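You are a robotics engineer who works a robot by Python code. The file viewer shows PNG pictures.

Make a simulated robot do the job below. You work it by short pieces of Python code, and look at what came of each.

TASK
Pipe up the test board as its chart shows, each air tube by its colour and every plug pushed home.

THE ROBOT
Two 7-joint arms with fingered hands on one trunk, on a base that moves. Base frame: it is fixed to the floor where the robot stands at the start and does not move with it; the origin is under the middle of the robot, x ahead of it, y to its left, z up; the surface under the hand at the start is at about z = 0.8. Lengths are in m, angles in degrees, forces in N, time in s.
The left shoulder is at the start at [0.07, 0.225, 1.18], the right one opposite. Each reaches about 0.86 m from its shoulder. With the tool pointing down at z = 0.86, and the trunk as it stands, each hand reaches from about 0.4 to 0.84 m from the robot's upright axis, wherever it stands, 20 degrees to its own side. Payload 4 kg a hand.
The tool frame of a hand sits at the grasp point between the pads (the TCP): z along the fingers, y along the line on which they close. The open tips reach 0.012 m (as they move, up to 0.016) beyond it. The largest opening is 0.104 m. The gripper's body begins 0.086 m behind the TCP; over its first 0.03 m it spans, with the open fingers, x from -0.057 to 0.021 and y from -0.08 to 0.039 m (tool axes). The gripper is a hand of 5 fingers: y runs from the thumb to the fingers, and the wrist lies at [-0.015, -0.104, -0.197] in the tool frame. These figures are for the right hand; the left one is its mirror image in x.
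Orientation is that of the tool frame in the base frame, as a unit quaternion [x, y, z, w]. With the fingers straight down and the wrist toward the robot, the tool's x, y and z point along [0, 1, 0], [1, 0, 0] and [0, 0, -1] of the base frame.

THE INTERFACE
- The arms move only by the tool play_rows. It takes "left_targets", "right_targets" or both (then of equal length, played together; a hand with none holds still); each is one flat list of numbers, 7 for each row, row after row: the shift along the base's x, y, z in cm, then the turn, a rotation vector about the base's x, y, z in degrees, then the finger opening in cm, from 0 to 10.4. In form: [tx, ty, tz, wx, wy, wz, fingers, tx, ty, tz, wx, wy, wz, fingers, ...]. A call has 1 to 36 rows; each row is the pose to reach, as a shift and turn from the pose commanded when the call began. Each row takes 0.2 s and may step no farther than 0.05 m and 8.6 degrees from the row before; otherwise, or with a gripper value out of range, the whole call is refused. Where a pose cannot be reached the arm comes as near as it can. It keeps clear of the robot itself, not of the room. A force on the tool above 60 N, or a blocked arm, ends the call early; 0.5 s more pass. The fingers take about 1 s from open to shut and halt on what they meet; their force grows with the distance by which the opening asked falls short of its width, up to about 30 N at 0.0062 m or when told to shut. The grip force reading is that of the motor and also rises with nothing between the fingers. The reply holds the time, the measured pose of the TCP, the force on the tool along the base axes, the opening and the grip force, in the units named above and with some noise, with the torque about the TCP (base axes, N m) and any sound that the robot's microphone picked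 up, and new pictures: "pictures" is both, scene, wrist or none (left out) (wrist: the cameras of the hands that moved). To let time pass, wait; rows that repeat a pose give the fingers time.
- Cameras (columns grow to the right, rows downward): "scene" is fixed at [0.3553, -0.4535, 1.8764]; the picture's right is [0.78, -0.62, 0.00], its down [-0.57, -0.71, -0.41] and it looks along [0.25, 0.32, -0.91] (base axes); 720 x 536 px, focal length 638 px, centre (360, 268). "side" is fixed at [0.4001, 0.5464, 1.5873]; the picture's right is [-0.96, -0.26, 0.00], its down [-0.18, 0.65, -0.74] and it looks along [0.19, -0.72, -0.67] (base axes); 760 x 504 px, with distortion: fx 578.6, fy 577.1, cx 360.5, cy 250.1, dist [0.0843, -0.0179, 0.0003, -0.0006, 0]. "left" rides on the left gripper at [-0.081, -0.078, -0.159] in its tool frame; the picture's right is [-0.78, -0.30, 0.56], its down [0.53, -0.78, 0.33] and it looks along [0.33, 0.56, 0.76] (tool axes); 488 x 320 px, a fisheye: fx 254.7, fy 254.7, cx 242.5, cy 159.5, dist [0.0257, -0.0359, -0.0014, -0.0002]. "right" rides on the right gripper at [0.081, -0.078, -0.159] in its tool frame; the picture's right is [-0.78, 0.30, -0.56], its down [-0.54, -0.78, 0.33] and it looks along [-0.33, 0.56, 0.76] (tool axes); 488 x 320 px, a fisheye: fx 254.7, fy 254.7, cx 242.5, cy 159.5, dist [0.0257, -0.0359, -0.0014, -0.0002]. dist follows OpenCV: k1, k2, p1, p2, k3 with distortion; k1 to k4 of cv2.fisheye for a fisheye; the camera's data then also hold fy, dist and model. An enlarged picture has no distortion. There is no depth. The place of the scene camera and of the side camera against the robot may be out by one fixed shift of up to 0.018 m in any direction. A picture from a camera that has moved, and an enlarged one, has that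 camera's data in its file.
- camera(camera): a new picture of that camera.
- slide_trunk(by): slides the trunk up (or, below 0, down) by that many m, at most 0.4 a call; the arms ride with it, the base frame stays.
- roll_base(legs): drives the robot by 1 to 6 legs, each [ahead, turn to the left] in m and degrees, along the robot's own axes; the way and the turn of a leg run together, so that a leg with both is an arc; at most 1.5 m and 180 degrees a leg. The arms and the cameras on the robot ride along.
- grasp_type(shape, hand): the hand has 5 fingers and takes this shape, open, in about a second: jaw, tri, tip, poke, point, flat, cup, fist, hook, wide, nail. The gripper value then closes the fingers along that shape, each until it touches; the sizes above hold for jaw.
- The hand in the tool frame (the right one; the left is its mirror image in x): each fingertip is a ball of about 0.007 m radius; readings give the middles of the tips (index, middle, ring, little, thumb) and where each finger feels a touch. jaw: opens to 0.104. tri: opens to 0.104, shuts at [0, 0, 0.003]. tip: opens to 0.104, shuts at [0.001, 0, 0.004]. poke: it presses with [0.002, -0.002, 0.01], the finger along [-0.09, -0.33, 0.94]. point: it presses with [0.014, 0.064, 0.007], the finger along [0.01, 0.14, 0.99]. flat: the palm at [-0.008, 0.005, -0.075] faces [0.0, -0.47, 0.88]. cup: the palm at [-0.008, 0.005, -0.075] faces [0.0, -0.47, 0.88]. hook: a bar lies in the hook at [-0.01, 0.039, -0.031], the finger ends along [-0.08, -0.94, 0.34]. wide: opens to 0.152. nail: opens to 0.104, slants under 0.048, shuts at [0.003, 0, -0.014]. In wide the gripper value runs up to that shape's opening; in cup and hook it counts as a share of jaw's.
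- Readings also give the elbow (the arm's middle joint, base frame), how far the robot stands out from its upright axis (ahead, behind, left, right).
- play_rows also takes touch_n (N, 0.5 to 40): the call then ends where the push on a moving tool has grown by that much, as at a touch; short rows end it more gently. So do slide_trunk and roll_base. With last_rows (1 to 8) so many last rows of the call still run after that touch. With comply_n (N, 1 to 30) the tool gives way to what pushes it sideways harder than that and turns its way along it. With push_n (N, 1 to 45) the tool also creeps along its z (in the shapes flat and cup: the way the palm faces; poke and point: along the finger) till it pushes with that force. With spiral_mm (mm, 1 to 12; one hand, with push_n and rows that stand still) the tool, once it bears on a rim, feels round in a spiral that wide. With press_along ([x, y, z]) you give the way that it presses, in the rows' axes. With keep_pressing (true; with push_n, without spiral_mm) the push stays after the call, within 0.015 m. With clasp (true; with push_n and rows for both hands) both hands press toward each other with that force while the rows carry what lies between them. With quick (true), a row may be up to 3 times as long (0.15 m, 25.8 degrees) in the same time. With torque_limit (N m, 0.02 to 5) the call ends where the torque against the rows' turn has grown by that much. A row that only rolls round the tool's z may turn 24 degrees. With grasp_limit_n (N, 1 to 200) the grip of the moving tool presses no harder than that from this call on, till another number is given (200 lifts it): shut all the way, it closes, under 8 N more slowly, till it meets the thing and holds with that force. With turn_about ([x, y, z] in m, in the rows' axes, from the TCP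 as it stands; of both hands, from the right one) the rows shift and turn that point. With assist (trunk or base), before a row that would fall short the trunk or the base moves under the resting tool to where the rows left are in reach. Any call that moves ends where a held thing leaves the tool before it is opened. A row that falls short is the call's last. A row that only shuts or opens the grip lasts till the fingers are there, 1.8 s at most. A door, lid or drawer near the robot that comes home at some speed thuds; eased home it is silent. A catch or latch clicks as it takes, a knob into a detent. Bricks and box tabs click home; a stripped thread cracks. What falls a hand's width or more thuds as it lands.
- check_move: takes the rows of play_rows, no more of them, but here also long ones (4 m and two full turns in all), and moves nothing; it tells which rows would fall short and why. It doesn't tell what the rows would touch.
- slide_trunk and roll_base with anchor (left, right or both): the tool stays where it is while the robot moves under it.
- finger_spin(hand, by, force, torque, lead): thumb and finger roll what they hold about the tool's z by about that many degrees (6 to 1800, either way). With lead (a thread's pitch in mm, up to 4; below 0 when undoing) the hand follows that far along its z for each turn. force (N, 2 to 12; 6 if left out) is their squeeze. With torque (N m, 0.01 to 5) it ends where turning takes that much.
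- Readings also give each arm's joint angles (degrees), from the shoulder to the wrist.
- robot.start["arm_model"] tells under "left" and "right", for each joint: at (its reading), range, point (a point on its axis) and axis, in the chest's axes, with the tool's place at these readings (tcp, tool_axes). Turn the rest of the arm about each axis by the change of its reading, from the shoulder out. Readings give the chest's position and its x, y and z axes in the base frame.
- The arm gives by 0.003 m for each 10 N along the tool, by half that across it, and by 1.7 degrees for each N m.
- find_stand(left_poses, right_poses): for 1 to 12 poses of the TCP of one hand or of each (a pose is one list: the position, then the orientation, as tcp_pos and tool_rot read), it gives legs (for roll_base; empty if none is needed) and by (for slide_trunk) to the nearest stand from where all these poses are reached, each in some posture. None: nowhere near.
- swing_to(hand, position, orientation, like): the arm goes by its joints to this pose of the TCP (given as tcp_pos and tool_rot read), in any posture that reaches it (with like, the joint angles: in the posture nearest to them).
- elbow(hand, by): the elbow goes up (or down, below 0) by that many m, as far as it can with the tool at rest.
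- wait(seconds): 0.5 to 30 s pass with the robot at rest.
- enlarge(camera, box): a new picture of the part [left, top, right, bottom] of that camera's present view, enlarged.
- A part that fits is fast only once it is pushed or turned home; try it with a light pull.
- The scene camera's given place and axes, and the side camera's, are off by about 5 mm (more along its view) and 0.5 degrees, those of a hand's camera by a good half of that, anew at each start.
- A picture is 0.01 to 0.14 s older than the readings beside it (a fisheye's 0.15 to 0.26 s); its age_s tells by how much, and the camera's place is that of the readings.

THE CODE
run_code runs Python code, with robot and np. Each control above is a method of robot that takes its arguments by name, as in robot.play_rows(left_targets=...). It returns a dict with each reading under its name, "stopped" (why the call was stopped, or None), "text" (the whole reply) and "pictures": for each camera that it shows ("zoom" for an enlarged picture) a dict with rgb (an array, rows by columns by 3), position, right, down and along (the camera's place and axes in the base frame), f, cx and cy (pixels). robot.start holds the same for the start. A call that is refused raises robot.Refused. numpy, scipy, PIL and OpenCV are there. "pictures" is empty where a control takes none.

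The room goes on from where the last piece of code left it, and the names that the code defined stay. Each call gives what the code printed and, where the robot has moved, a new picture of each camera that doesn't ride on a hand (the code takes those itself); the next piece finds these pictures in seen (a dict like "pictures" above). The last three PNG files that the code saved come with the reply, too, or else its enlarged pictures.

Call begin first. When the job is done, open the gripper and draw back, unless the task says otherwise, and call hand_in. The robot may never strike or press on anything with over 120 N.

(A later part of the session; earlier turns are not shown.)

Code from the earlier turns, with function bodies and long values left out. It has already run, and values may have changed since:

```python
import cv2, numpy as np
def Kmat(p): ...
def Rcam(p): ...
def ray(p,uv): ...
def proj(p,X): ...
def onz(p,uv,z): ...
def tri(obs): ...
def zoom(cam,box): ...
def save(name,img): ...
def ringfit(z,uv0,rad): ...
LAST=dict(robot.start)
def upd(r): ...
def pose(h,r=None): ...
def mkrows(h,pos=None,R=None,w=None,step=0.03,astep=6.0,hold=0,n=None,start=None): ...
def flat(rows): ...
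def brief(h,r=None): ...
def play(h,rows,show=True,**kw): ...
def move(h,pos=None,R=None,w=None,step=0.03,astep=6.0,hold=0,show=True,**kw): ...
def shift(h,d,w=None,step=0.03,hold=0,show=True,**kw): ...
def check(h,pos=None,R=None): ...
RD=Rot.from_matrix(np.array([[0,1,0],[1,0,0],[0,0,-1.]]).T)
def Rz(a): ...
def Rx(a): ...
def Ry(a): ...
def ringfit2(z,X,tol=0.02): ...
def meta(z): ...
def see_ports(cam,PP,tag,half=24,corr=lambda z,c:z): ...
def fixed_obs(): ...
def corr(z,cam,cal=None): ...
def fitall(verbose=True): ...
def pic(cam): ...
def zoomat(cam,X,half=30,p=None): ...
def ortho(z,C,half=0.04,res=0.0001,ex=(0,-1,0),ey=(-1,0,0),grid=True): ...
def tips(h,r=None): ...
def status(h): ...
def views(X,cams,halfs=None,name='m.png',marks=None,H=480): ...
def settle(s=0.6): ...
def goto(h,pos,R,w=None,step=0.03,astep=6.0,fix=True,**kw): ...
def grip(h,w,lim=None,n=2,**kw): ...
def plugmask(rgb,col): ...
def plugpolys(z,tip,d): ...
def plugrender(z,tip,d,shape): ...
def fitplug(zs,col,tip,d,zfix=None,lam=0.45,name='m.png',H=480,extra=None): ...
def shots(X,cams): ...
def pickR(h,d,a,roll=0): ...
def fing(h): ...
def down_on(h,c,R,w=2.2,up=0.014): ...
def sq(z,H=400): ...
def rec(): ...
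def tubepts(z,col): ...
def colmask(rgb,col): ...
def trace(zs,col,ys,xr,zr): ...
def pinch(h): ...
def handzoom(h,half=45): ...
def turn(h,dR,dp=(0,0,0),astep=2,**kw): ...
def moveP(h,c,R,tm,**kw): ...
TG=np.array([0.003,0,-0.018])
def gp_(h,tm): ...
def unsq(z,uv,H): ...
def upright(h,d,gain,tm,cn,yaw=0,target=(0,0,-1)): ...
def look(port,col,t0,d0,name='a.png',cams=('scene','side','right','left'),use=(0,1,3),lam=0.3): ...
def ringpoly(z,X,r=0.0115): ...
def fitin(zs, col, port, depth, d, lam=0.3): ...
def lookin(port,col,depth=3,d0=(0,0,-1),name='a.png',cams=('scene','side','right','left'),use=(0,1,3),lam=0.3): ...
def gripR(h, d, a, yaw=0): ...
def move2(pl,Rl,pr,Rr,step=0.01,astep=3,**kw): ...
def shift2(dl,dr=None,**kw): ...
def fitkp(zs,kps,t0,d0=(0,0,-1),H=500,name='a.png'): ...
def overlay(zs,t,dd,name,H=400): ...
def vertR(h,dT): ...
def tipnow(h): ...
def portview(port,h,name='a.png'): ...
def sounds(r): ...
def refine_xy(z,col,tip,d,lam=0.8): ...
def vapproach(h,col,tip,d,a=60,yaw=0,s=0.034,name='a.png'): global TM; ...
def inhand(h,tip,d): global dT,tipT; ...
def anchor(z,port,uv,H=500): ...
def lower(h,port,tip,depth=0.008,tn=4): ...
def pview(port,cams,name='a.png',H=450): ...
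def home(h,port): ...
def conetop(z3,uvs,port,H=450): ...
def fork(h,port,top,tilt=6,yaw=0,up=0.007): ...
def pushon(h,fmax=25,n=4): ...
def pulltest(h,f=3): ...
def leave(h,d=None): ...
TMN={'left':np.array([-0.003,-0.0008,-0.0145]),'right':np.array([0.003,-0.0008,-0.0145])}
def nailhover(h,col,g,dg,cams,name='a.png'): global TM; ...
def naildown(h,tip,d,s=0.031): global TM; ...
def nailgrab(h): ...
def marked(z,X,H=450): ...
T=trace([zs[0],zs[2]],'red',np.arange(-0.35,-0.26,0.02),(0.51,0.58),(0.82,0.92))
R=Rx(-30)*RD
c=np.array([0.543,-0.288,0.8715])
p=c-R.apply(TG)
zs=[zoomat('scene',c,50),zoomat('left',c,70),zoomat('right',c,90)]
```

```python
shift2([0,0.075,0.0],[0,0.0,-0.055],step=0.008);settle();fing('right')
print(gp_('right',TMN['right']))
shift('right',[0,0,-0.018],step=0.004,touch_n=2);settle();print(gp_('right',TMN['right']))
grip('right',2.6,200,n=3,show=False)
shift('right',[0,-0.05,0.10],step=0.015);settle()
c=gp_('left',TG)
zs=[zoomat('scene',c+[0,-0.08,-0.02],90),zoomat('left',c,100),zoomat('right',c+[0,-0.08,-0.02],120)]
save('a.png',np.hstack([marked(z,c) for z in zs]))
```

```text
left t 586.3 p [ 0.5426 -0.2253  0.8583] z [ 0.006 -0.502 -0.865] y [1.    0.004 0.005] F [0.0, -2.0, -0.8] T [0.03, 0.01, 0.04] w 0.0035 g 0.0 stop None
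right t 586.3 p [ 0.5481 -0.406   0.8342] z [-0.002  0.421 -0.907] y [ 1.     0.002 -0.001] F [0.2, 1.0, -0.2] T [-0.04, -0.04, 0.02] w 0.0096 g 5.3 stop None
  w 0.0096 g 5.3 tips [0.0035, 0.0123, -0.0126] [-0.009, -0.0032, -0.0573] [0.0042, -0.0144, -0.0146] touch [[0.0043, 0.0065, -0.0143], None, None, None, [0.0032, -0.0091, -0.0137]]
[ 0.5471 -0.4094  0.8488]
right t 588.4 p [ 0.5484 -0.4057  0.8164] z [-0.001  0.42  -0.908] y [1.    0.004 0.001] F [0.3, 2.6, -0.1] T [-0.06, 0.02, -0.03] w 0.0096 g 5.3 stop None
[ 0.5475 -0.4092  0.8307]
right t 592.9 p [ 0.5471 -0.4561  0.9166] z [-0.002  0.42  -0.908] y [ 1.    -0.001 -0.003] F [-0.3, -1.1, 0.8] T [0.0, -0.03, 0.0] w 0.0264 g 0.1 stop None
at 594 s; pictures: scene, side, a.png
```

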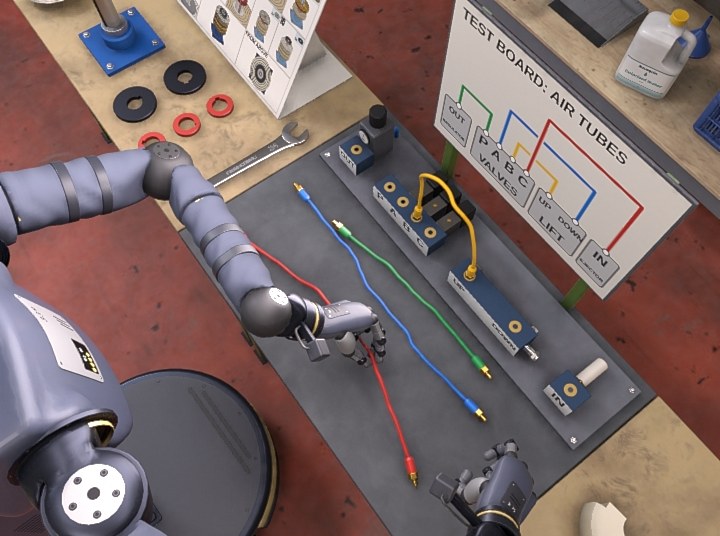

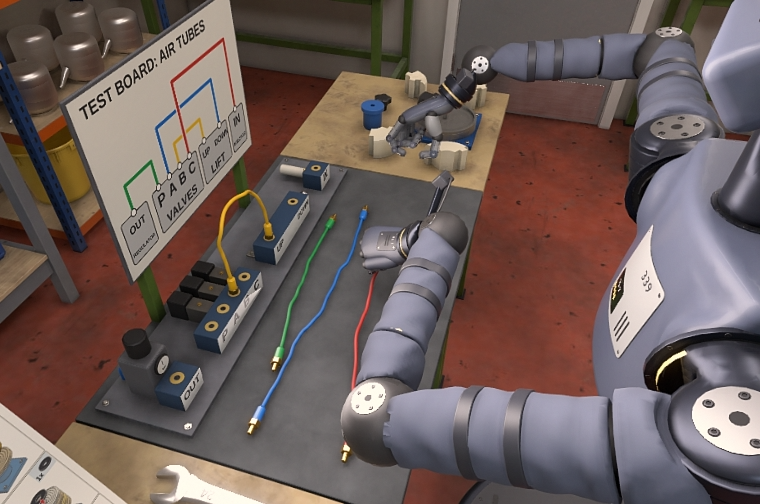

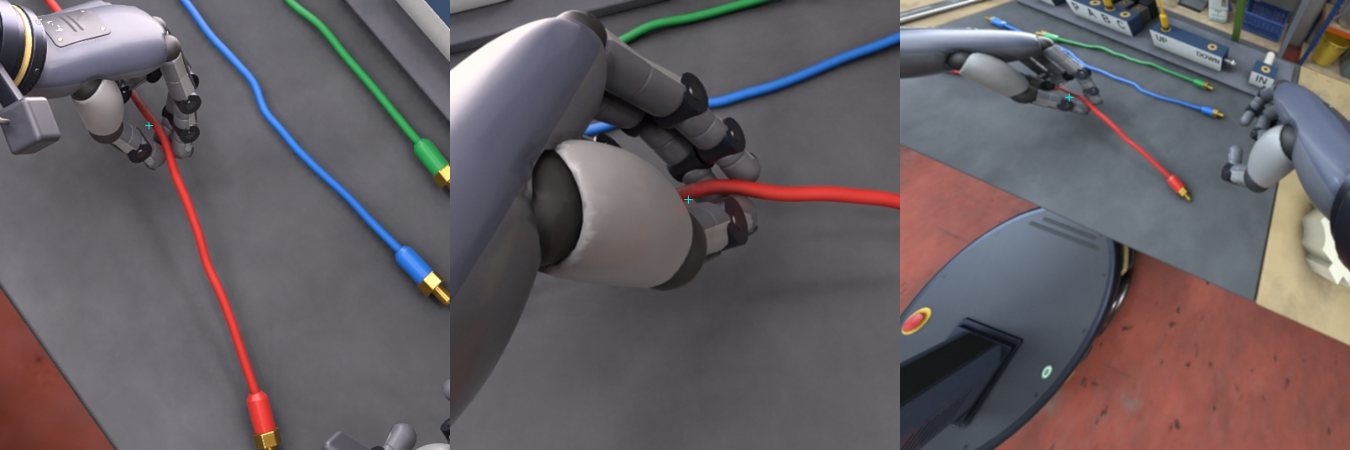

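```python
grip('left',0,7,n=2,show=False);fing('left')
R=Rx(-30)*RD
goto('left',[0.56,-0.27,0.98],R,step=0.012,fix=False)
goto('left',[0.58,-0.29,1.10],R,step=0.012,fix=False)
goto('right',[0.55,-0.50,0.95],Rx(30)*RD,step=0.012,fix=False)
upd(robot.grasp_type(shape='tri',hand='right'));grip('right',3.0,200,n=3,show=False)
settle(2)
g=np.array([0.58,-0.34,0.92])
zs=[zoomat('scene',g,70),zoomat('side',g,60),zoomat('right',g,110)]
save('a.png',np.hstack([marked(z,g) for z in zs]))
```

```text
w 0.0 g 7.3 tips [-0.0089, 0.0077, 0.0034] [0.0086, 0.003, 0.0036] [-0.0006, -0.0063, 0.0031] touch [None, [0.013, 0.0282, 0.0129], None, None, None]
left t 597.8 p [ 0.5606 -0.2702  0.9803] z [-0.002 -0.501 -0.865] y [ 1.    -0.002 -0.001] F [0.2, 0.4, -0.6] T [0.01, 0.03, 0.02] w 0.0 g 7.1 stop None
left t 600.9 p [ 0.5812 -0.2899  1.1007] z [-0.002 -0.501 -0.865] y [ 1.    -0.002 -0.001] F [-0.1, 0.4, 0.0] T [-0.02, 0.0, -0.01] w 0.0 g 7.1 stop None
right t 603.0 p [ 0.5492 -0.5002  0.9494] z [-0.001  0.499 -0.867] y [ 1.     0.    -0.001] F [0.3, 0.3, -0.5] T [0.02, -0.04, -0.01] w 0.0264 g 0.1 stop None
at 608 s; pictures: scene, side, a.png
```

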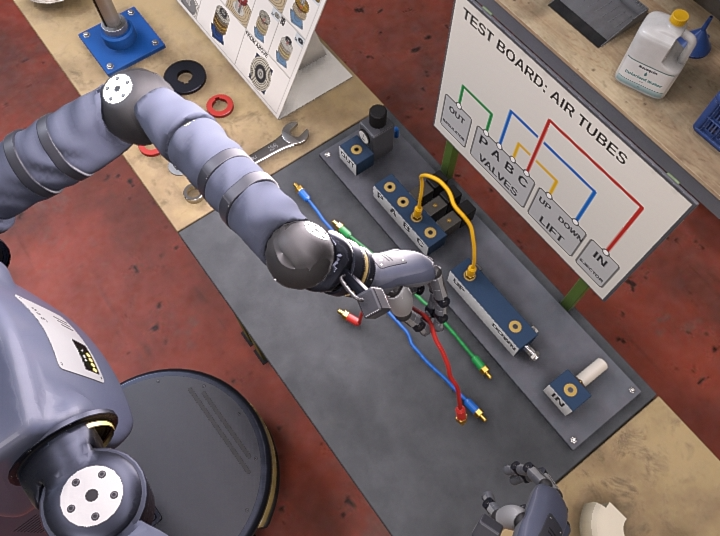

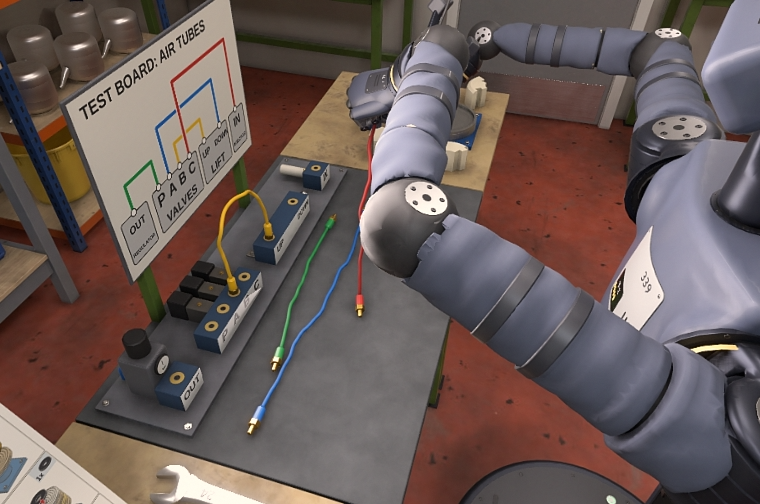

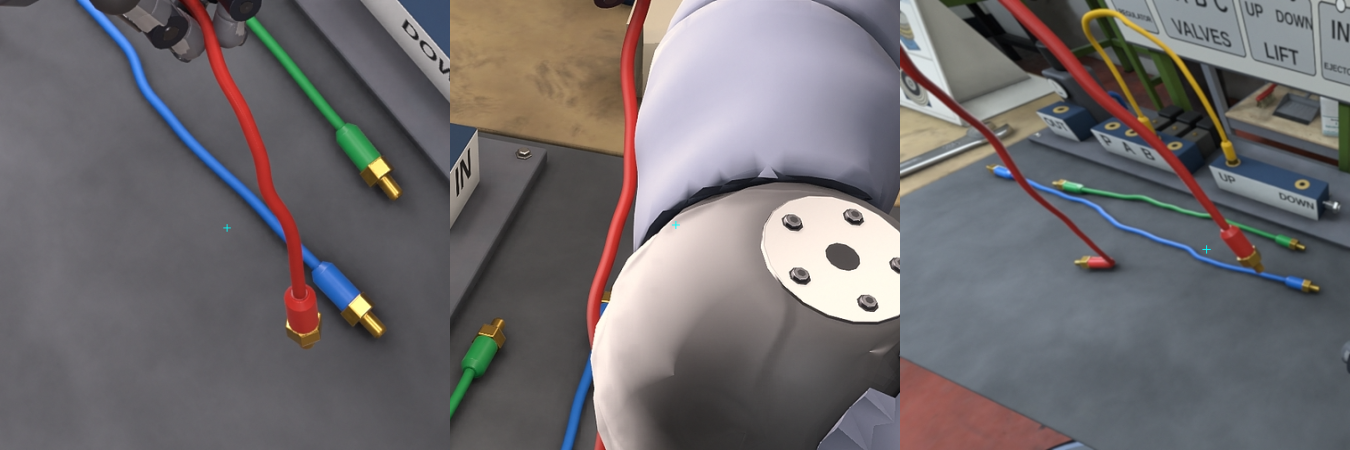

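```python
X,e=tri([(zs[0],unsq(zs[0],(302,315),450)),(zs[2],unsq(zs[2],(342,246),450))]);print(X,e)
zs=shots(X,['scene','right'])
tip,d=fitplug(zs,'red',X+[0,-0.005,-0.028],[0,-0.2,-1],lam=0.8)
```

```text
[ 0.5704 -0.3952  0.9602] [0.3, 0.3]
plug tip [ 0.5694 -0.404   0.9337] dir [-0.064 -0.375 -0.925] score 553
at 608 s; pictures: m.png
```

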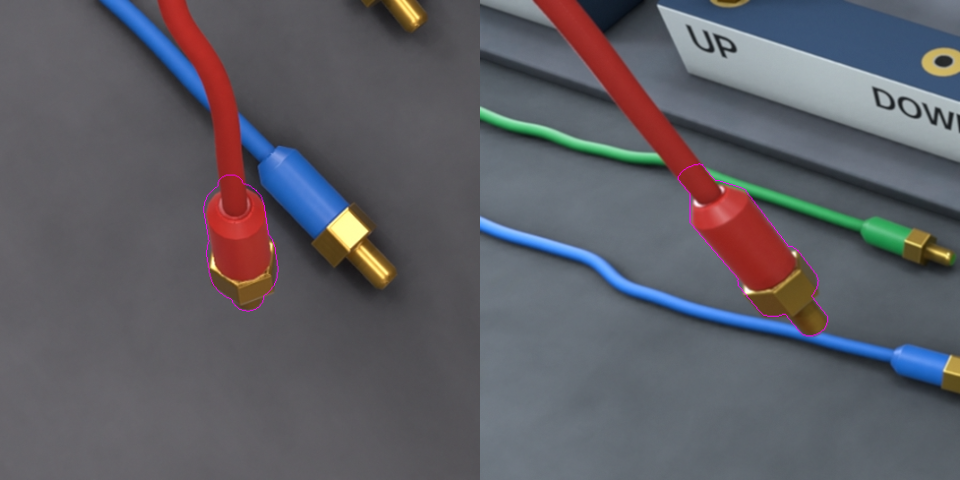

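```python
t3=vapproach('right','red',tip,d,a=60,yaw=0);print(t3)
```

```text
every row is in reach
right t 610.4 p [ 0.5721 -0.4297  0.9837] z [-0.059  0.143 -0.988] y [ 0.998 -0.018 -0.062] F [-0.3, -0.5, 0.6] T [-0.01, -0.03, 0.0] w 0.0309 g 0.1 stop None
right t 613.9 p [ 0.5724 -0.399   0.9702] z [-0.062  0.14  -0.988] y [ 0.998 -0.01  -0.064] F [-0.1, -0.1, -0.7] T [-0.02, 0.02, -0.02] w 0.0309 g 0.1 stop None
  hand-camera shift mm [1.2 0.2]
  hand-camera shift mm [0.9 0.3]
  left over mm [ 2.2  1.8 -0.2]
[ 0.5714 -0.4036  0.9337]
at 618 s; pictures: scene, side, a.png
```

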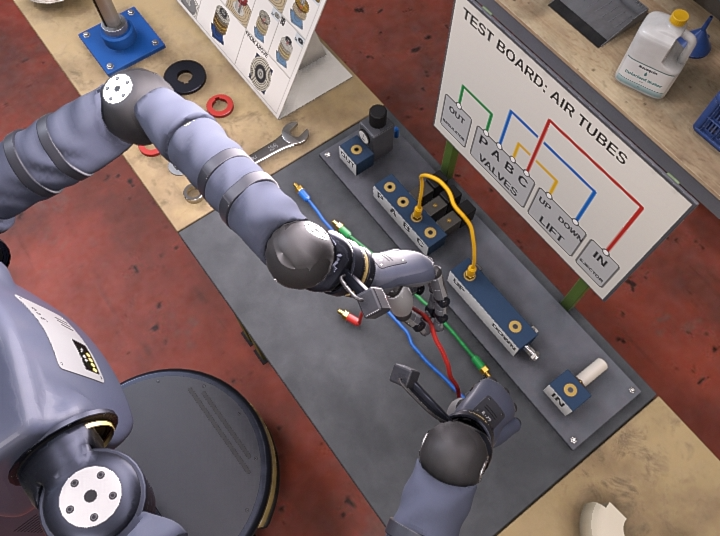

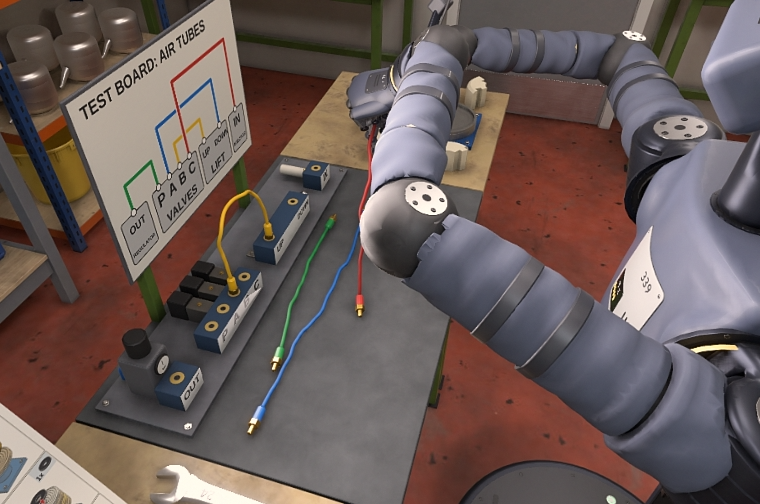

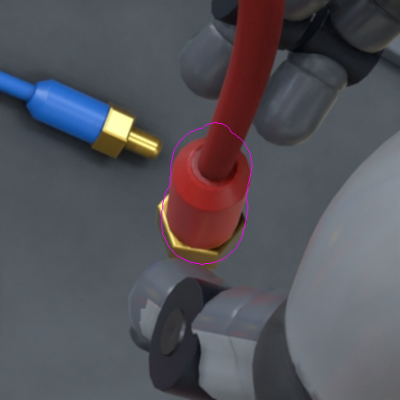

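```python
grip('right',0,7,n=3,show=False);fing('right');grip('right',0,12,n=2,show=False);settle();fing('right');brief('right')
c=pinch('right')
zs=[zoomat('right',c,45),zoomat('left',c,45)]
save('a.png',np.hstack([marked(z,c) for z in zs]))
```

```text
w 0.0101 g 7.3 tips [0.0093, 0.0123, 0.004] [-0.0085, 0.0114, 0.0047] [0.0008, -0.0127, 0.0031] touch [[0.0066, 0.0068, 0.003], [-0.0045, 0.0084, 0.0097], None, None, [0.0006, -0.0076, 0.0037]]
  w 0.0091 g 12.0 tips [0.01, 0.011, 0.0032] [-0.0085, 0.0114, 0.0047] [-0.0016, -0.0122, 0.0035] touch [[0.0076, 0.0079, 0.0035], [-0.0067, 0.0085, 0.0099], None, None, [0.0005, -0.0073, 0.0018]]
right t 621.5 p [ 0.574  -0.3924  0.9673] z [-0.061  0.141 -0.988] y [ 0.998 -0.01  -0.063] F [0.9, -0.3, 0.5] T [0.01, 0.0, -0.02] w 0.0091 g 12.0 stop None
at 622 s; pictures: scene, side, a.png
```

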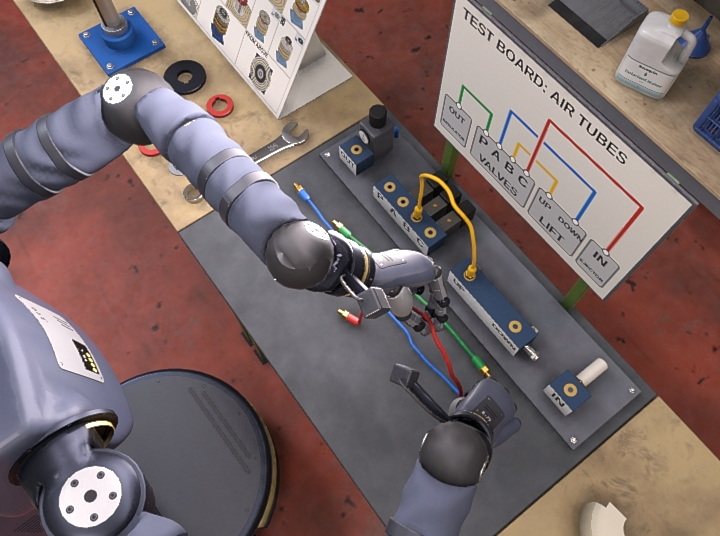

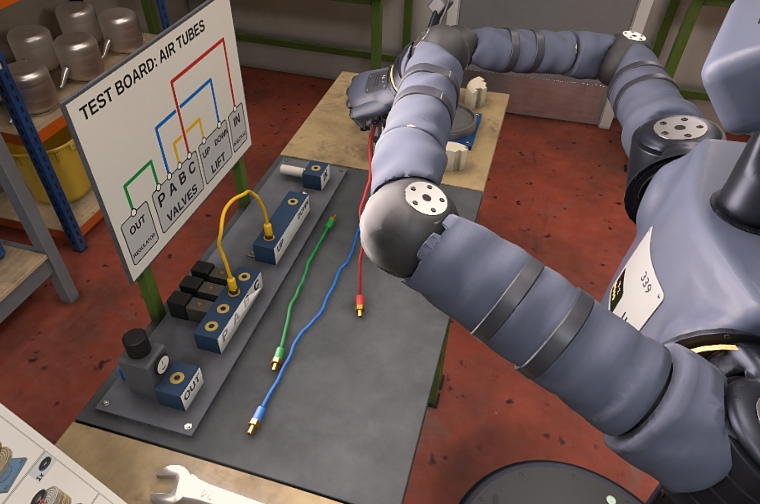

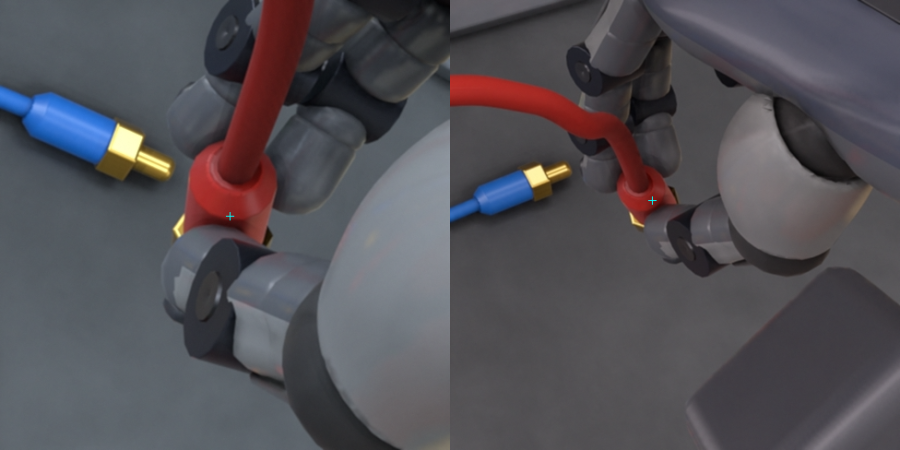

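```python
grip('left',0.3,7,n=2,show=False)
move2(np.array([0.585,-0.27,1.04]),Rx(-30)*RD,np.array([0.66,-0.44,0.955]),Rx(30)*RD,step=0.008,astep=2);settle();fing('right')
print(check('right',np.array([0.7625,-0.4713,0.885]),Rx(30)*RD))
move2(np.array([0.585,-0.26,1.02]),Rx(-30)*RD,np.array([0.745,-0.468,0.925]),Rx(30)*RD,step=0.008,astep=2);settle(1);fing('right')
c=pinch('right')+[0,0,-0.012]
zs=[zoomat('scene',c,22),zoomat('side',c,20),zoomat('left',c,22)]
save('a.png',np.hstack([sq(z,500) for z in zs]))
```

```text
left t 626.1 p [ 0.585  -0.2713  1.038 ] z [-0.002 -0.501 -0.865] y [ 1.    -0.002 -0.001] F [0.4, -0.1, -0.4] T [0.03, -0.03, -0.01] w 0.0017 g 1.2 stop stopped in row 13 (right hand): the held thing left the tool; the commanded pose is now the measured one
right t 626.1 p [ 0.6613 -0.4386  0.9553] z [-0.002  0.493 -0.87 ] y [ 1.    -0.001 -0.003] F [0.1, -0.3, -0.8] T [0.04, 0.0, -0.01] w 0.0 g 7.9 stop stopped in row 13 (right hand): the held thing left the tool; the commanded pose is now the measured one
  w 0.0 g 12.1 tips [0.0088, 0.0033, 0.0038] [-0.0099, 0.003, 0.003] [-0.0002, -0.0017, 0.0017] touch [[0.0086, 0.0069, 0.0027], [-0.0055, 0.0084, 0.0102], None, None, [0.001, -0.007, 0.0026]]
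every row is in reach
right fingertips at the last pose, as now bent (base frame): [[0.765, -0.462, 0.887], [0.765, -0.479, 0.878], [0.755, -0.524, 0.925], [0.754, -0.535, 0.925], [0.76, -0.471, 0.884]]
left t 629.7 p [ 0.5855 -0.2614  1.0193] z [-0.002 -0.501 -0.865] y [ 1.    -0.002 -0.001] F [-0.8, -0.3, 0.3] T [-0.02, -0.02, -0.02] w 0.0 g 0.6 stop None
right t 629.7 p [ 0.7434 -0.4689  0.9263] z [-0.002  0.498 -0.867] y [ 1.     0.002 -0.001] F [-0.3, -0.4, -0.3] T [0.0, -0.01, -0.01] w 0.0 g 12.5 stop None
  w 0.0 g 11.7 tips [0.0088, 0.0033, 0.0038] [-0.0083, 0.0035, 0.0035] [-0.0002, -0.0017, 0.0017] touch [[0.0086, 0.0069, 0.0027], [-0.0055, 0.0084, 0.0102], None, None, [0.001, -0.007, 0.0026]]
at 631 s; pictures: scene, side, a.png
```

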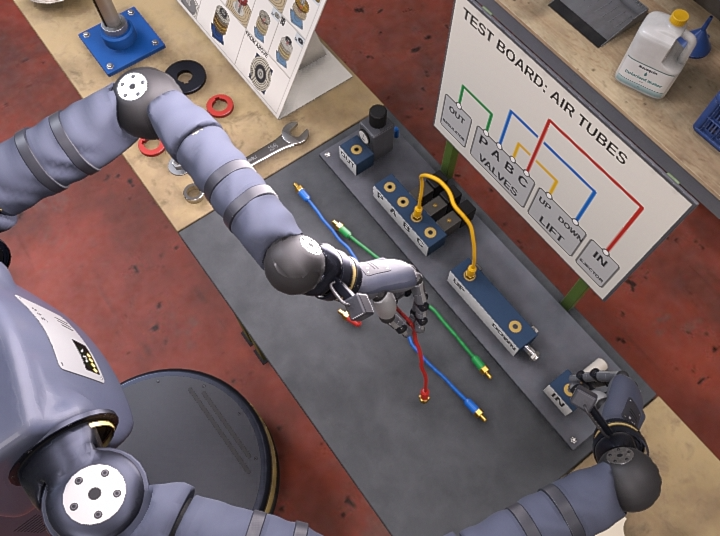

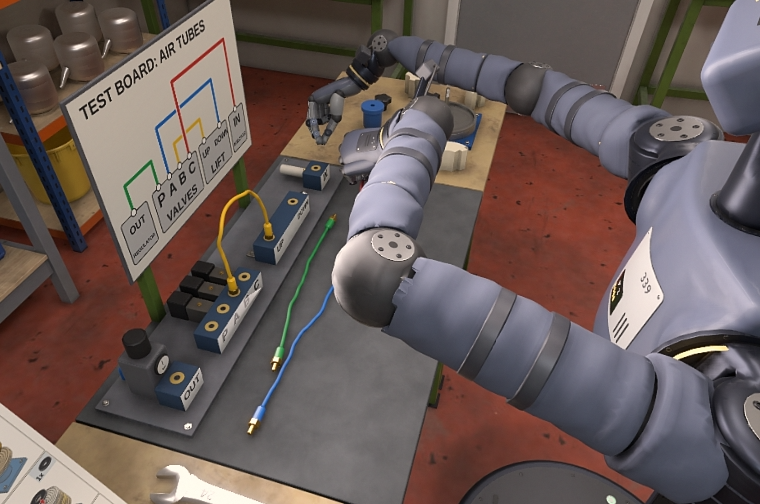

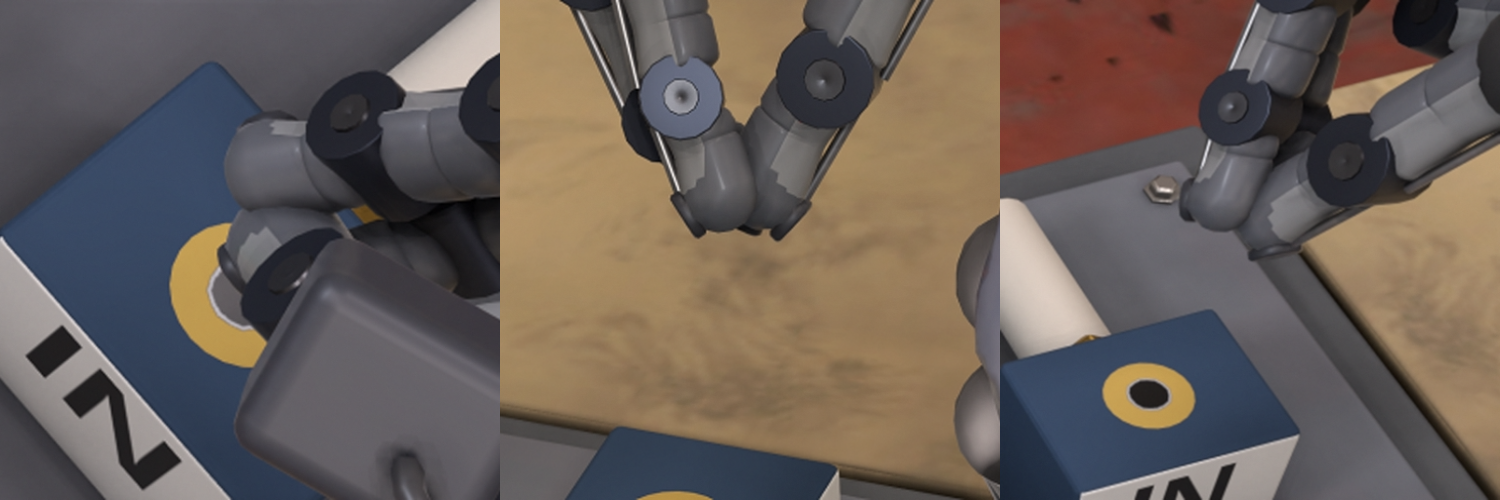

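```python
grip('left',0,7,n=2,show=False);fing('left')
goto('right',[0.64,-0.54,0.96],Rx(30)*RD,w=3.0,step=0.015,fix=False)
goto('left',[0.61,-0.28,1.11],Rx(-30)*RD,step=0.012,fix=False)
print(check('left',np.array([0.73,-0.385,1.01]),Rx(-30)*RD).split('\n')[0])
goto('left',[0.66,-0.33,1.12],Rx(-20)*RD,step=0.008,astep=2,fix=False)
settle(2)
g=np.array([0.65,-0.42,0.96])
zs=[zoomat('scene',g,70),zoomat('side',g,60),zoomat('right',g,110)]
save('a.png',np.hstack([marked(z,g) for z in zs]))
```

```text
w 0.0 g 6.9 tips [-0.0103, 0.0047, 0.0045] [0.0086, 0.002, 0.0024] [0.0005, -0.0053, 0.002] touch [None, [0.013, 0.0282, 0.0129], None, None, None]
right t 637.1 p [ 0.6418 -0.5411  0.9609] z [ 0.     0.5   -0.866] y [1. 0. 0.] F [-0.7, 0.5, -0.5] T [0.02, 0.02, 0.0] w 0.0323 g 0.2 stop None
left t 639.9 p [ 0.6104 -0.2797  1.1093] z [-0.002 -0.501 -0.865] y [ 1.    -0.002 -0.001] F [0.6, -0.4, -0.5] T [-0.02, 0.04, -0.02] w 0.0 g 7.0 stop None
left hand would fall short: row 2, 3, 4, 5 (row 2: the arm would meet the robot's body; short by 0.016 m and 0.0 degrees; no clear posture reaches the last pose from here; with assist the robot looks for a place from which the rows are in reach)
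left t 641.7 p [ 0.6292 -0.2989  1.1136] z [ 0.002 -0.441 -0.898] y [ 1.     0.007 -0.002] F [0.3, -0.5, 0.1] T [0.01, -0.03, 0.0] w 0.0 g 6.8 stop None
at 644 s; pictures: scene, side, a.png
```

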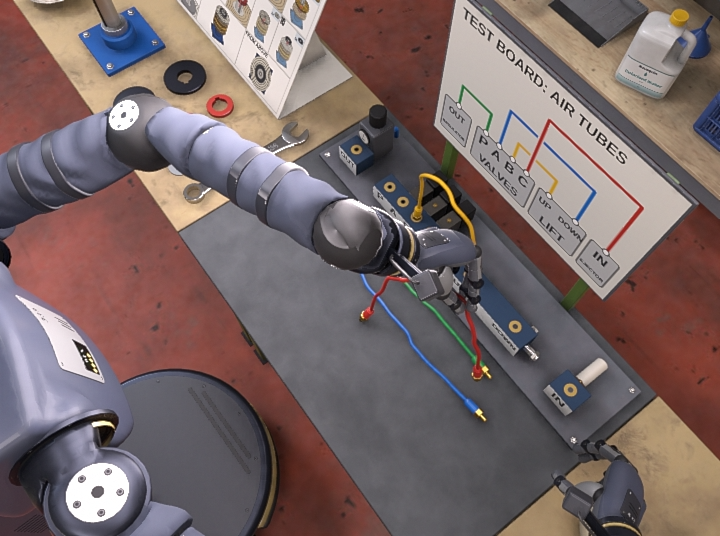

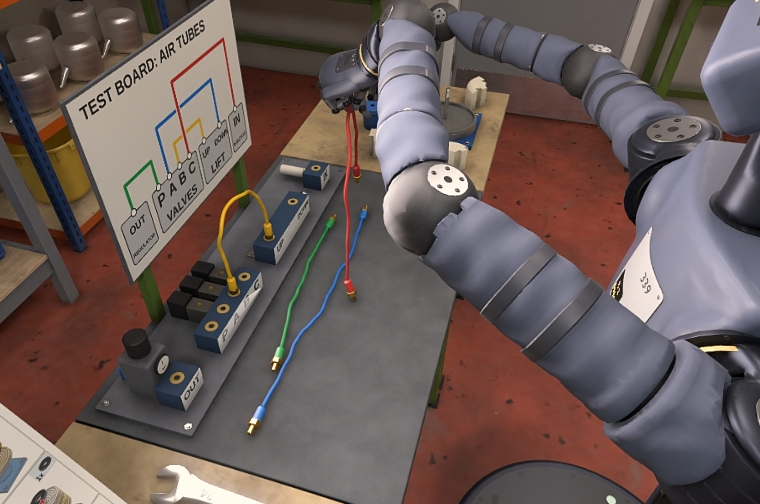

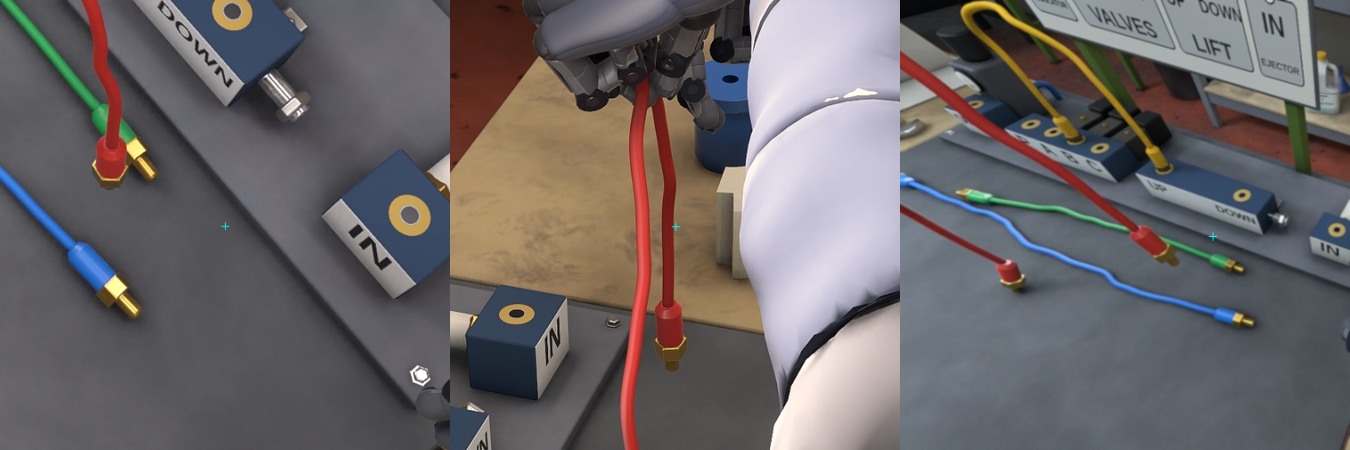

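```python
print([k for k in LAST if not k.startswith(('left','right'))])
r=settle(0.5);print(r['text'])
def P7(p,R): return list(map(float,p))+list(map(float,R.as_quat()))
r=robot.find_stand(left_poses=[P7([0.73,-0.385,1.01],Rx(-30)*RD),P7([0.66,-0.33,1.12],Rx(-20)*RD)],right_poses=[P7([0.7625,-0.4713,0.885],Rx(30)*RD),P7([0.7625,-0.4713,0.9],Rx(6)*RD),P7([0.65,-0.42,0.97],Rx(10)*RD)]);print(r['text'])
```

```text
['stopped', 'text', 't', 'trunk travel left (down, up)', 'robot x, y, heading', 'stands out', 'chest position', 'chest axes', 'pictures', 'arm_model', 'stopped in row 8 (left hand)', 'stopped in row 4 (left hand)', 'stopped in row 6 (left hand)', 'stopped in row 5 (left hand)', 'stopped in row 10 (left hand)', 'heard', 'stopped in row 15 (left hand)', 'stopped in row 11 (left hand)', 'stopped in row 9 (left hand)', 'stopped in row 12 (left hand)', 'stopped in row 7 (left hand)', 'stopped in row 17 (left hand)', 'stopped in row 13 (right hand)']
t: 644.4
left_tcp_pos: [0.6292, -0.2989, 1.1136]
left_tool_rot: [0.686, 0.691, -0.16, 0.16]
left_wrist_force: [-0.5, 0.6, -0.1]
left_mean force: [-0.12, 0.1, -0.47]
left_ft_torque: [-0.05, 0.0, 0.01]
left_width: 0.0
left_gripper_force: 7.0
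left_shape: tri
left_fingertips: [[-0.0103, 0.0047, 0.0045], [0.0086, 0.002, 0.0024], [0.025, -0.0045, -0.0658], [0.0368, -0.0052, -0.0714], [0.0005, -0.0053, 0.002]]
left_joint angles: [109.2, -20.0, -84.0, 54.4, 72.6, -69.5, 89.1]
left_elbow: [0.4356, 0.091, 1.2301]
right_tcp_pos: [0.6418, -0.5411, 0.9608]
right_tool_rot: [0.683, 0.683, 0.183, -0.183]
right_wrist_force: [-0.4, -0.3, 0.2]
right_mean force: [0.29, -0.28, 0.27]
right_ft_torque: [0.02, -0.02, -0.04]
right_width: 0.0323
right_gripper_force: 0.0
right_shape: tri
right_fingertips: [[0.0085, 0.0219, 0.0032], [-0.0097, 0.0219, 0.0042], [-0.0246, -0.0069, -0.0549], [-0.036, -0.0082, -0.0612], [0.0001, -0.0227, 0.0033]]
right_joint angles: [71.4, 75.4, -63.7, 59.5, 119.5, -66.6, -13.7]
right_elbow: [0.248, -0.5386, 1.1017]
trunk travel left (down, up): [-0.62, 0.32]
robot x, y, heading: [0.0764, -0.0004, -0.2]
stands out: [0.622, 0.27, 0.308, 0.713]
chest position: [0.0806, -0.0005, 1.1247]
chest axes: [[1.0, -0.0006, -0.0002], [0.0006, 1.0, 0.0004], [0.0002, -0.0004, 1.0]]
legs: [[0.0, -45.0], [0.2121, 0.0], [0.0, 45.0]]
by: 0.0
at 644 s; pictures: scene, side
```

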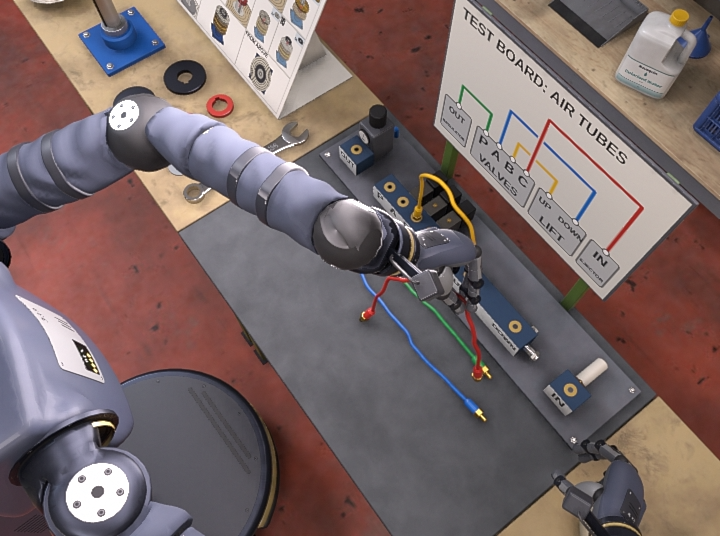

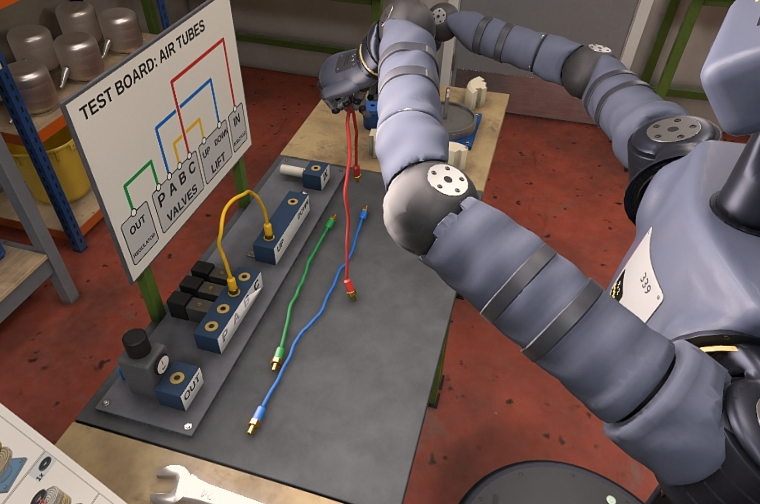

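```python
r=upd(robot.roll_base(legs=[[0,-20]],anchor='both'));print(r['stopped'],r['robot x, y, heading']);settle();status('left');status('right');fing('left')
print(check('left',np.array([0.73,-0.385,1.01]),Rx(-30)*RD).split('\n')[0])
print(check('left',np.array([0.67,-0.35,1.11]),Rx(-20)*RD).split('\n')[0])
print(check('right',np.array([0.7625,-0.4713,0.885]),Rx(30)*RD).split('\n')[0])
print(check('right',np.array([0.7625,-0.4713,0.9]),Rx(6)*RD).split('\n')[0])
```

```text
None [0.0818, -0.0001, -20.3]
left t 649.2 p [ 0.6288 -0.3006  1.1136] z [-0.001 -0.438 -0.899] y [ 1.    -0.003  0.001] F [-0.3, -0.4, -0.6] T [-0.01, -0.01, -0.01] w 0.0 g 6.5 stop None
 joints [109.6, 8.5, -88.2, 80.4, 68.8, -77.6, 104.0] elbow [0.5239, 0.1064, 1.2381] chest [0.0806, -0.0002, 1.1266]
 index [ 0.6335 -0.3118  1.1141] thumb [ 0.6235 -0.301   1.1116] tool [-0.0103, 0.0047, 0.0045] [0.0005, -0.0053, 0.002]
  left_touch [None, [0.013, 0.0282, 0.0129], None, None, None]
right t 649.2 p [ 0.64   -0.5415  0.9607] z [ 0.007  0.504 -0.864] y [ 1.    -0.011  0.002] F [0.9, 0.1, 0.3] T [0.01, -0.02, -0.01] w 0.0323 g 0.1 stop None
 joints [82.7, 36.1, -64.9, 32.5, 109.9, -72.8, -19.7] elbow [0.2672, -0.5, 1.0993] chest [0.0806, -0.0002, 1.1266]
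 index [ 0.662  -0.5328  0.9623] thumb [ 0.6173 -0.5395  0.9579] tool [0.0085, 0.0219, 0.0032] [0.0001, -0.0227, 0.0033]
  right_touch [[0.0086, 0.0069, 0.0027], [-0.0055, 0.0084, 0.0102], None, None, [0.001, -0.007, 0.0026]]
  w 0.0 g 6.5 tips [-0.0103, 0.0047, 0.0045] [0.0086, 0.002, 0.0024] [0.0005, -0.0053, 0.002] touch [None, [0.013, 0.0282, 0.0129], None, None, None]
every row is in reach
every row is in reach
right hand would fall short: row 2, 3, 4 (row 2: the arm is stretched; short by 0.03 m and 0.0 degrees; no clear posture reaches the last pose from here; it does with the base 0.1 m ahead and 0.0 to the left; it does with the tool turned by [-21.0, -18.0, -11.0] degrees about the base axes; with assist the robot looks for a place from which the rows are in reach)
right hand would fall short: row 4 (row 4: joint 4 at its end (1 is at the shoulder); short by 0.028 m and 5.0 degrees; no clear posture reaches the last pose from here; it does with the base 0.1 m ahead and 0.0 to the left; it does with the tool turned by [0.0, -30.0, -3.0] degrees about the base axes; with assist the robot looks for a place from which the rows are in reach)
at 649 s; pictures: scene, side
```

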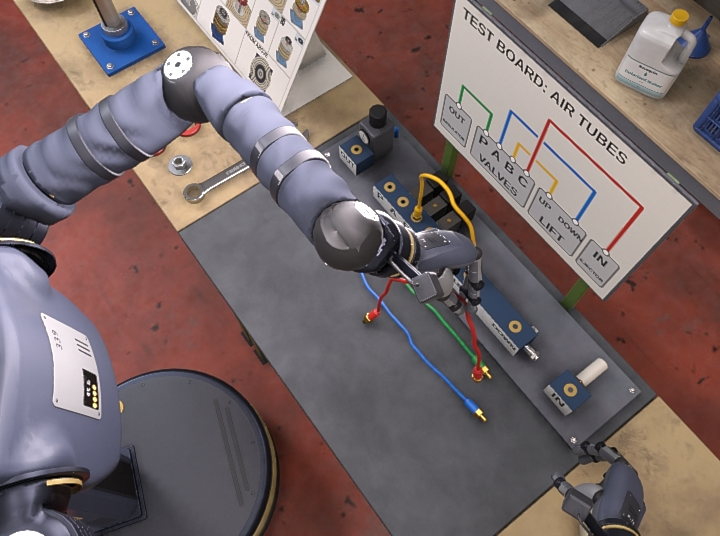

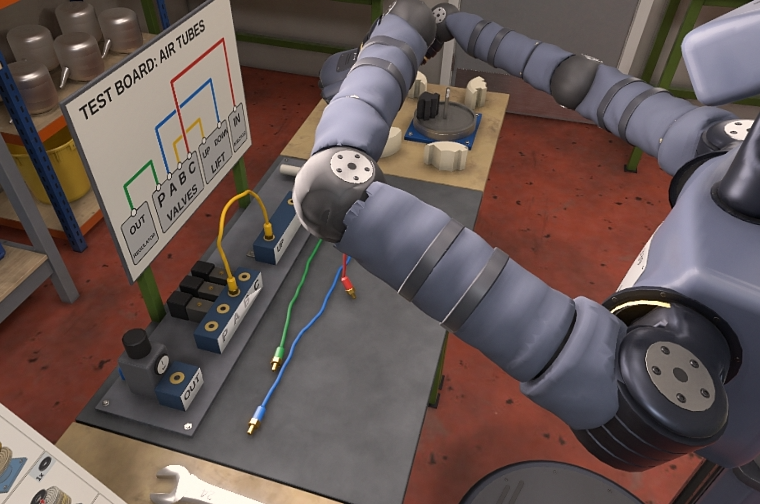

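```python
goto('left',[0.55,-0.26,1.16],Rx(-25)*RD,step=0.012,astep=2,fix=False)
goto('left',[0.53,-0.09,1.16],Rx(-25)*RD,step=0.012,astep=2,fix=False)
goto('right',[0.52,-0.43,1.05],Rx(25)*RD,step=0.02,fix=False)
r=upd(robot.roll_base(legs=[[0,38]],anchor='both'));print(r['stopped'],r['robot x, y, heading']);brief('left');brief('right')
if not r['stopped']:
    r=upd(robot.roll_base(legs=[[-0.17,0]],anchor='both'));print(r['stopped'],r['robot x, y, heading']);brief('left');brief('right')
```

```text
left t 652.2 p [ 0.5507 -0.2585  1.1611] z [-0.001 -0.42  -0.908] y [ 1.    -0.004  0.001] F [0.8, 0.7, -1.9] T [-0.02, -0.01, 0.03] w 0.0 g 7.1 stop None
left t 656.4 p [ 0.5298 -0.0919  1.1597] z [ 0.004 -0.42  -0.908] y [1.    0.008 0.001] F [0.4, -0.4, 0.0] T [-0.04, 0.04, 0.01] w 0.0 g 6.4 stop None
right t 659.5 p [ 0.5186 -0.4297  1.0483] z [-0.003  0.42  -0.908] y [ 1.     0.002 -0.002] F [-0.9, 0.6, -0.5] T [0.02, 0.01, -0.02] w 0.0323 g 0.1 stop None
None [0.0759, -0.001, 18.1]
left t 665.6 p [ 0.5305 -0.0894  1.1592] z [ 0.005 -0.425 -0.905] y [1.    0.012 0.   ] F [-0.2, 0.0, -0.6] T [-0.04, -0.03, 0.02] w 0.0 g 7.2 stop None
right t 665.6 p [ 0.5215 -0.4255  1.0487] z [-0.005  0.423 -0.906] y [ 1.     0.012 -0.   ] F [-0.5, -0.5, 0.8] T [0.0, -0.02, -0.01] w 0.0323 g 0.0 stop None
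None [-0.0794, -0.0525, 18.1]
left t 669.8 p [ 0.5321 -0.0881  1.1594] z [ 0.005 -0.425 -0.905] y [1.    0.012 0.   ] F [-0.5, -0.9, -0.5] T [-0.05, -0.01, 0.04] w 0.0 g 7.5 stop None
right t 669.8 p [ 0.5221 -0.4251  1.0482] z [-0.008  0.422 -0.906] y [ 1.     0.014 -0.003] F [0.2, 0.2, -0.3] T [0.01, -0.01, -0.01] w 0.0323 g 0.1 stop None
at 670 s; pictures: scene, side
```

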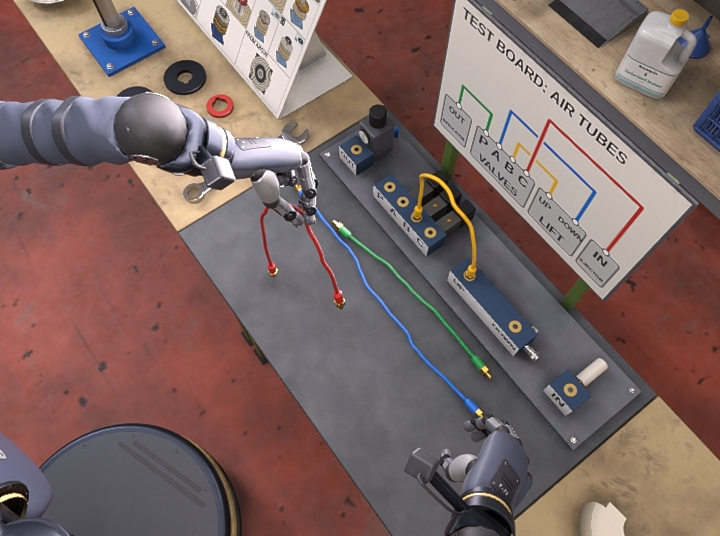

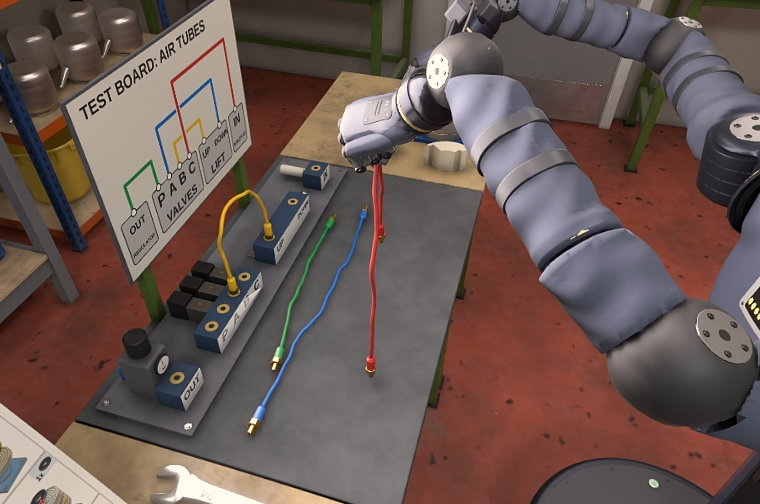

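```python
s=pic('scene');sd=pic('side')
print(onz(s,(262,363),0),onz(s,(243,335),0),onz(sd,(432,405),0),onz(sd,(461,297),0))
r=upd(robot.roll_base(legs=[[0,-48]],anchor='both'));print(r['stopped'],r['robot x, y, heading']);brief('left');brief('right')
print(tri([(s,(262,363)),(sd,(436,405))]))
```

```text
[0.4422 0.1568 0.    ] [0.4484 0.2664 0.    ] [ 0.4311 -0.4928  0.    ] [ 0.4055 -0.9766  0.    ]
None [-0.0798, -0.0507, -30.1]
left t 678.4 p [ 0.5333 -0.0912  1.1585] z [ 0.002 -0.426 -0.905] y [1.    0.003 0.001] F [0.1, -1.4, -1.9] T [-0.01, 0.03, 0.03] w 0.0 g 7.1 stop None
right t 678.4 p [ 0.5215 -0.4281  1.0494] z [-0.001  0.417 -0.909] y [1.    0.004 0.001] F [0.3, 0.5, -0.4] T [-0.03, -0.04, -0.01] w 0.0323 g 0.0 stop None
(array([ 0.4065, -0.0582,  0.6681]), [1.9, 1.9])
at 678 s; pictures: scene, side
```

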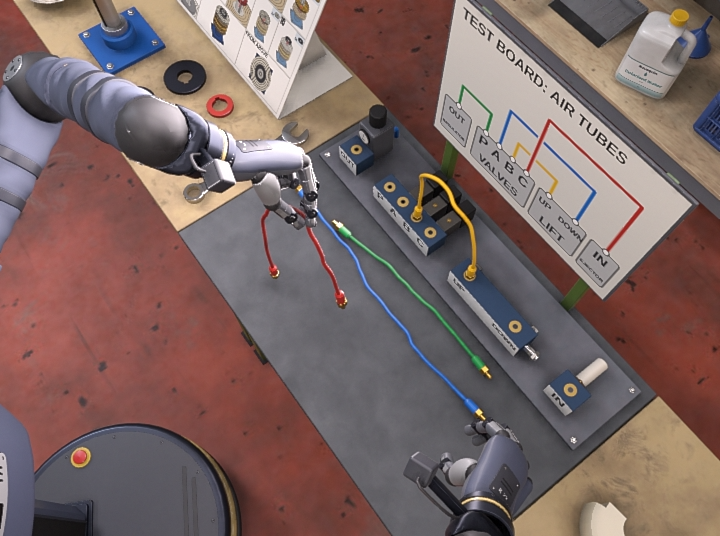

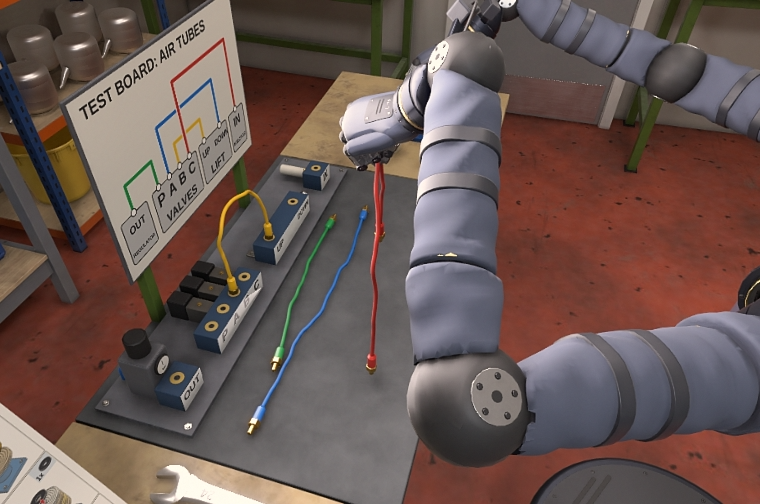

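```python
r=upd(robot.roll_base(legs=[[0.195,0]],anchor='both'));print(r['stopped'],r['robot x, y, heading'])
if not r['stopped']:
    r=upd(robot.roll_base(legs=[[0,27]],anchor='both'));print(r['stopped'],r['robot x, y, heading'])
settle();status('left');status('right')
print(check('left',np.array([0.73,-0.385,1.01]),Rx(-30)*RD).split('\n')[0])
print(check('left',np.array([0.67,-0.35,1.11]),Rx(-20)*RD).split('\n')[0])
print(check('right',np.array([0.7625,-0.4713,0.885]),Rx(30)*RD).split('\n')[0])
print(check('right',np.array([0.7625,-0.4713,0.9]),Rx(6)*RD).split('\n')[0])
```

```text
None [0.0875, -0.1504, -30.1]
None [0.0891, -0.1507, -3.3]
left t 689.7 p [ 0.5323 -0.092   1.1582] z [ 0.006 -0.428 -0.904] y [1.    0.004 0.005] F [-1.0, -0.5, -1.1] T [-0.03, 0.03, -0.02] w 0.0 g 7.1 stop None
 joints [111.7, 48.8, -70.7, 125.0, 87.0, -84.0, 92.4] elbow [0.3974, 0.2901, 1.2198] chest [0.0883, -0.15, 1.1271]
 index [ 0.537  -0.1032  1.1586] thumb [ 0.527  -0.0924  1.1562] tool [-0.0103, 0.0047, 0.0045] [0.0005, -0.0053, 0.002]
  left_touch [None, [0.013, 0.0282, 0.0129], None, None, None]
right t 689.7 p [ 0.5179 -0.431   1.0485] z [ 0.001  0.416 -0.909] y [1.    0.002 0.002] F [-0.1, 0.4, -0.8] T [-0.02, -0.01, -0.01] w 0.0323 g 0.1 stop None
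 joints [73.3, 83.0, -52.3, 127.1, 91.8, -65.5, 50.6] elbow [0.1827, -0.7066, 1.1212] chest [0.0883, -0.15, 1.1271]
 index [ 0.5398 -0.4219  1.0492] thumb [ 0.4952 -0.4296  1.0455] tool [0.0085, 0.0219, 0.0032] [0.0001, -0.0227, 0.0033]
  right_touch [[0.0086, 0.0069, 0.0027], [-0.0055, 0.0084, 0.0102], None, None, [0.001, -0.007, 0.0026]]
every row is in reach
every row is in reach
every row is in reach
every row is in reach
at 690 s; pictures: scene, side
```

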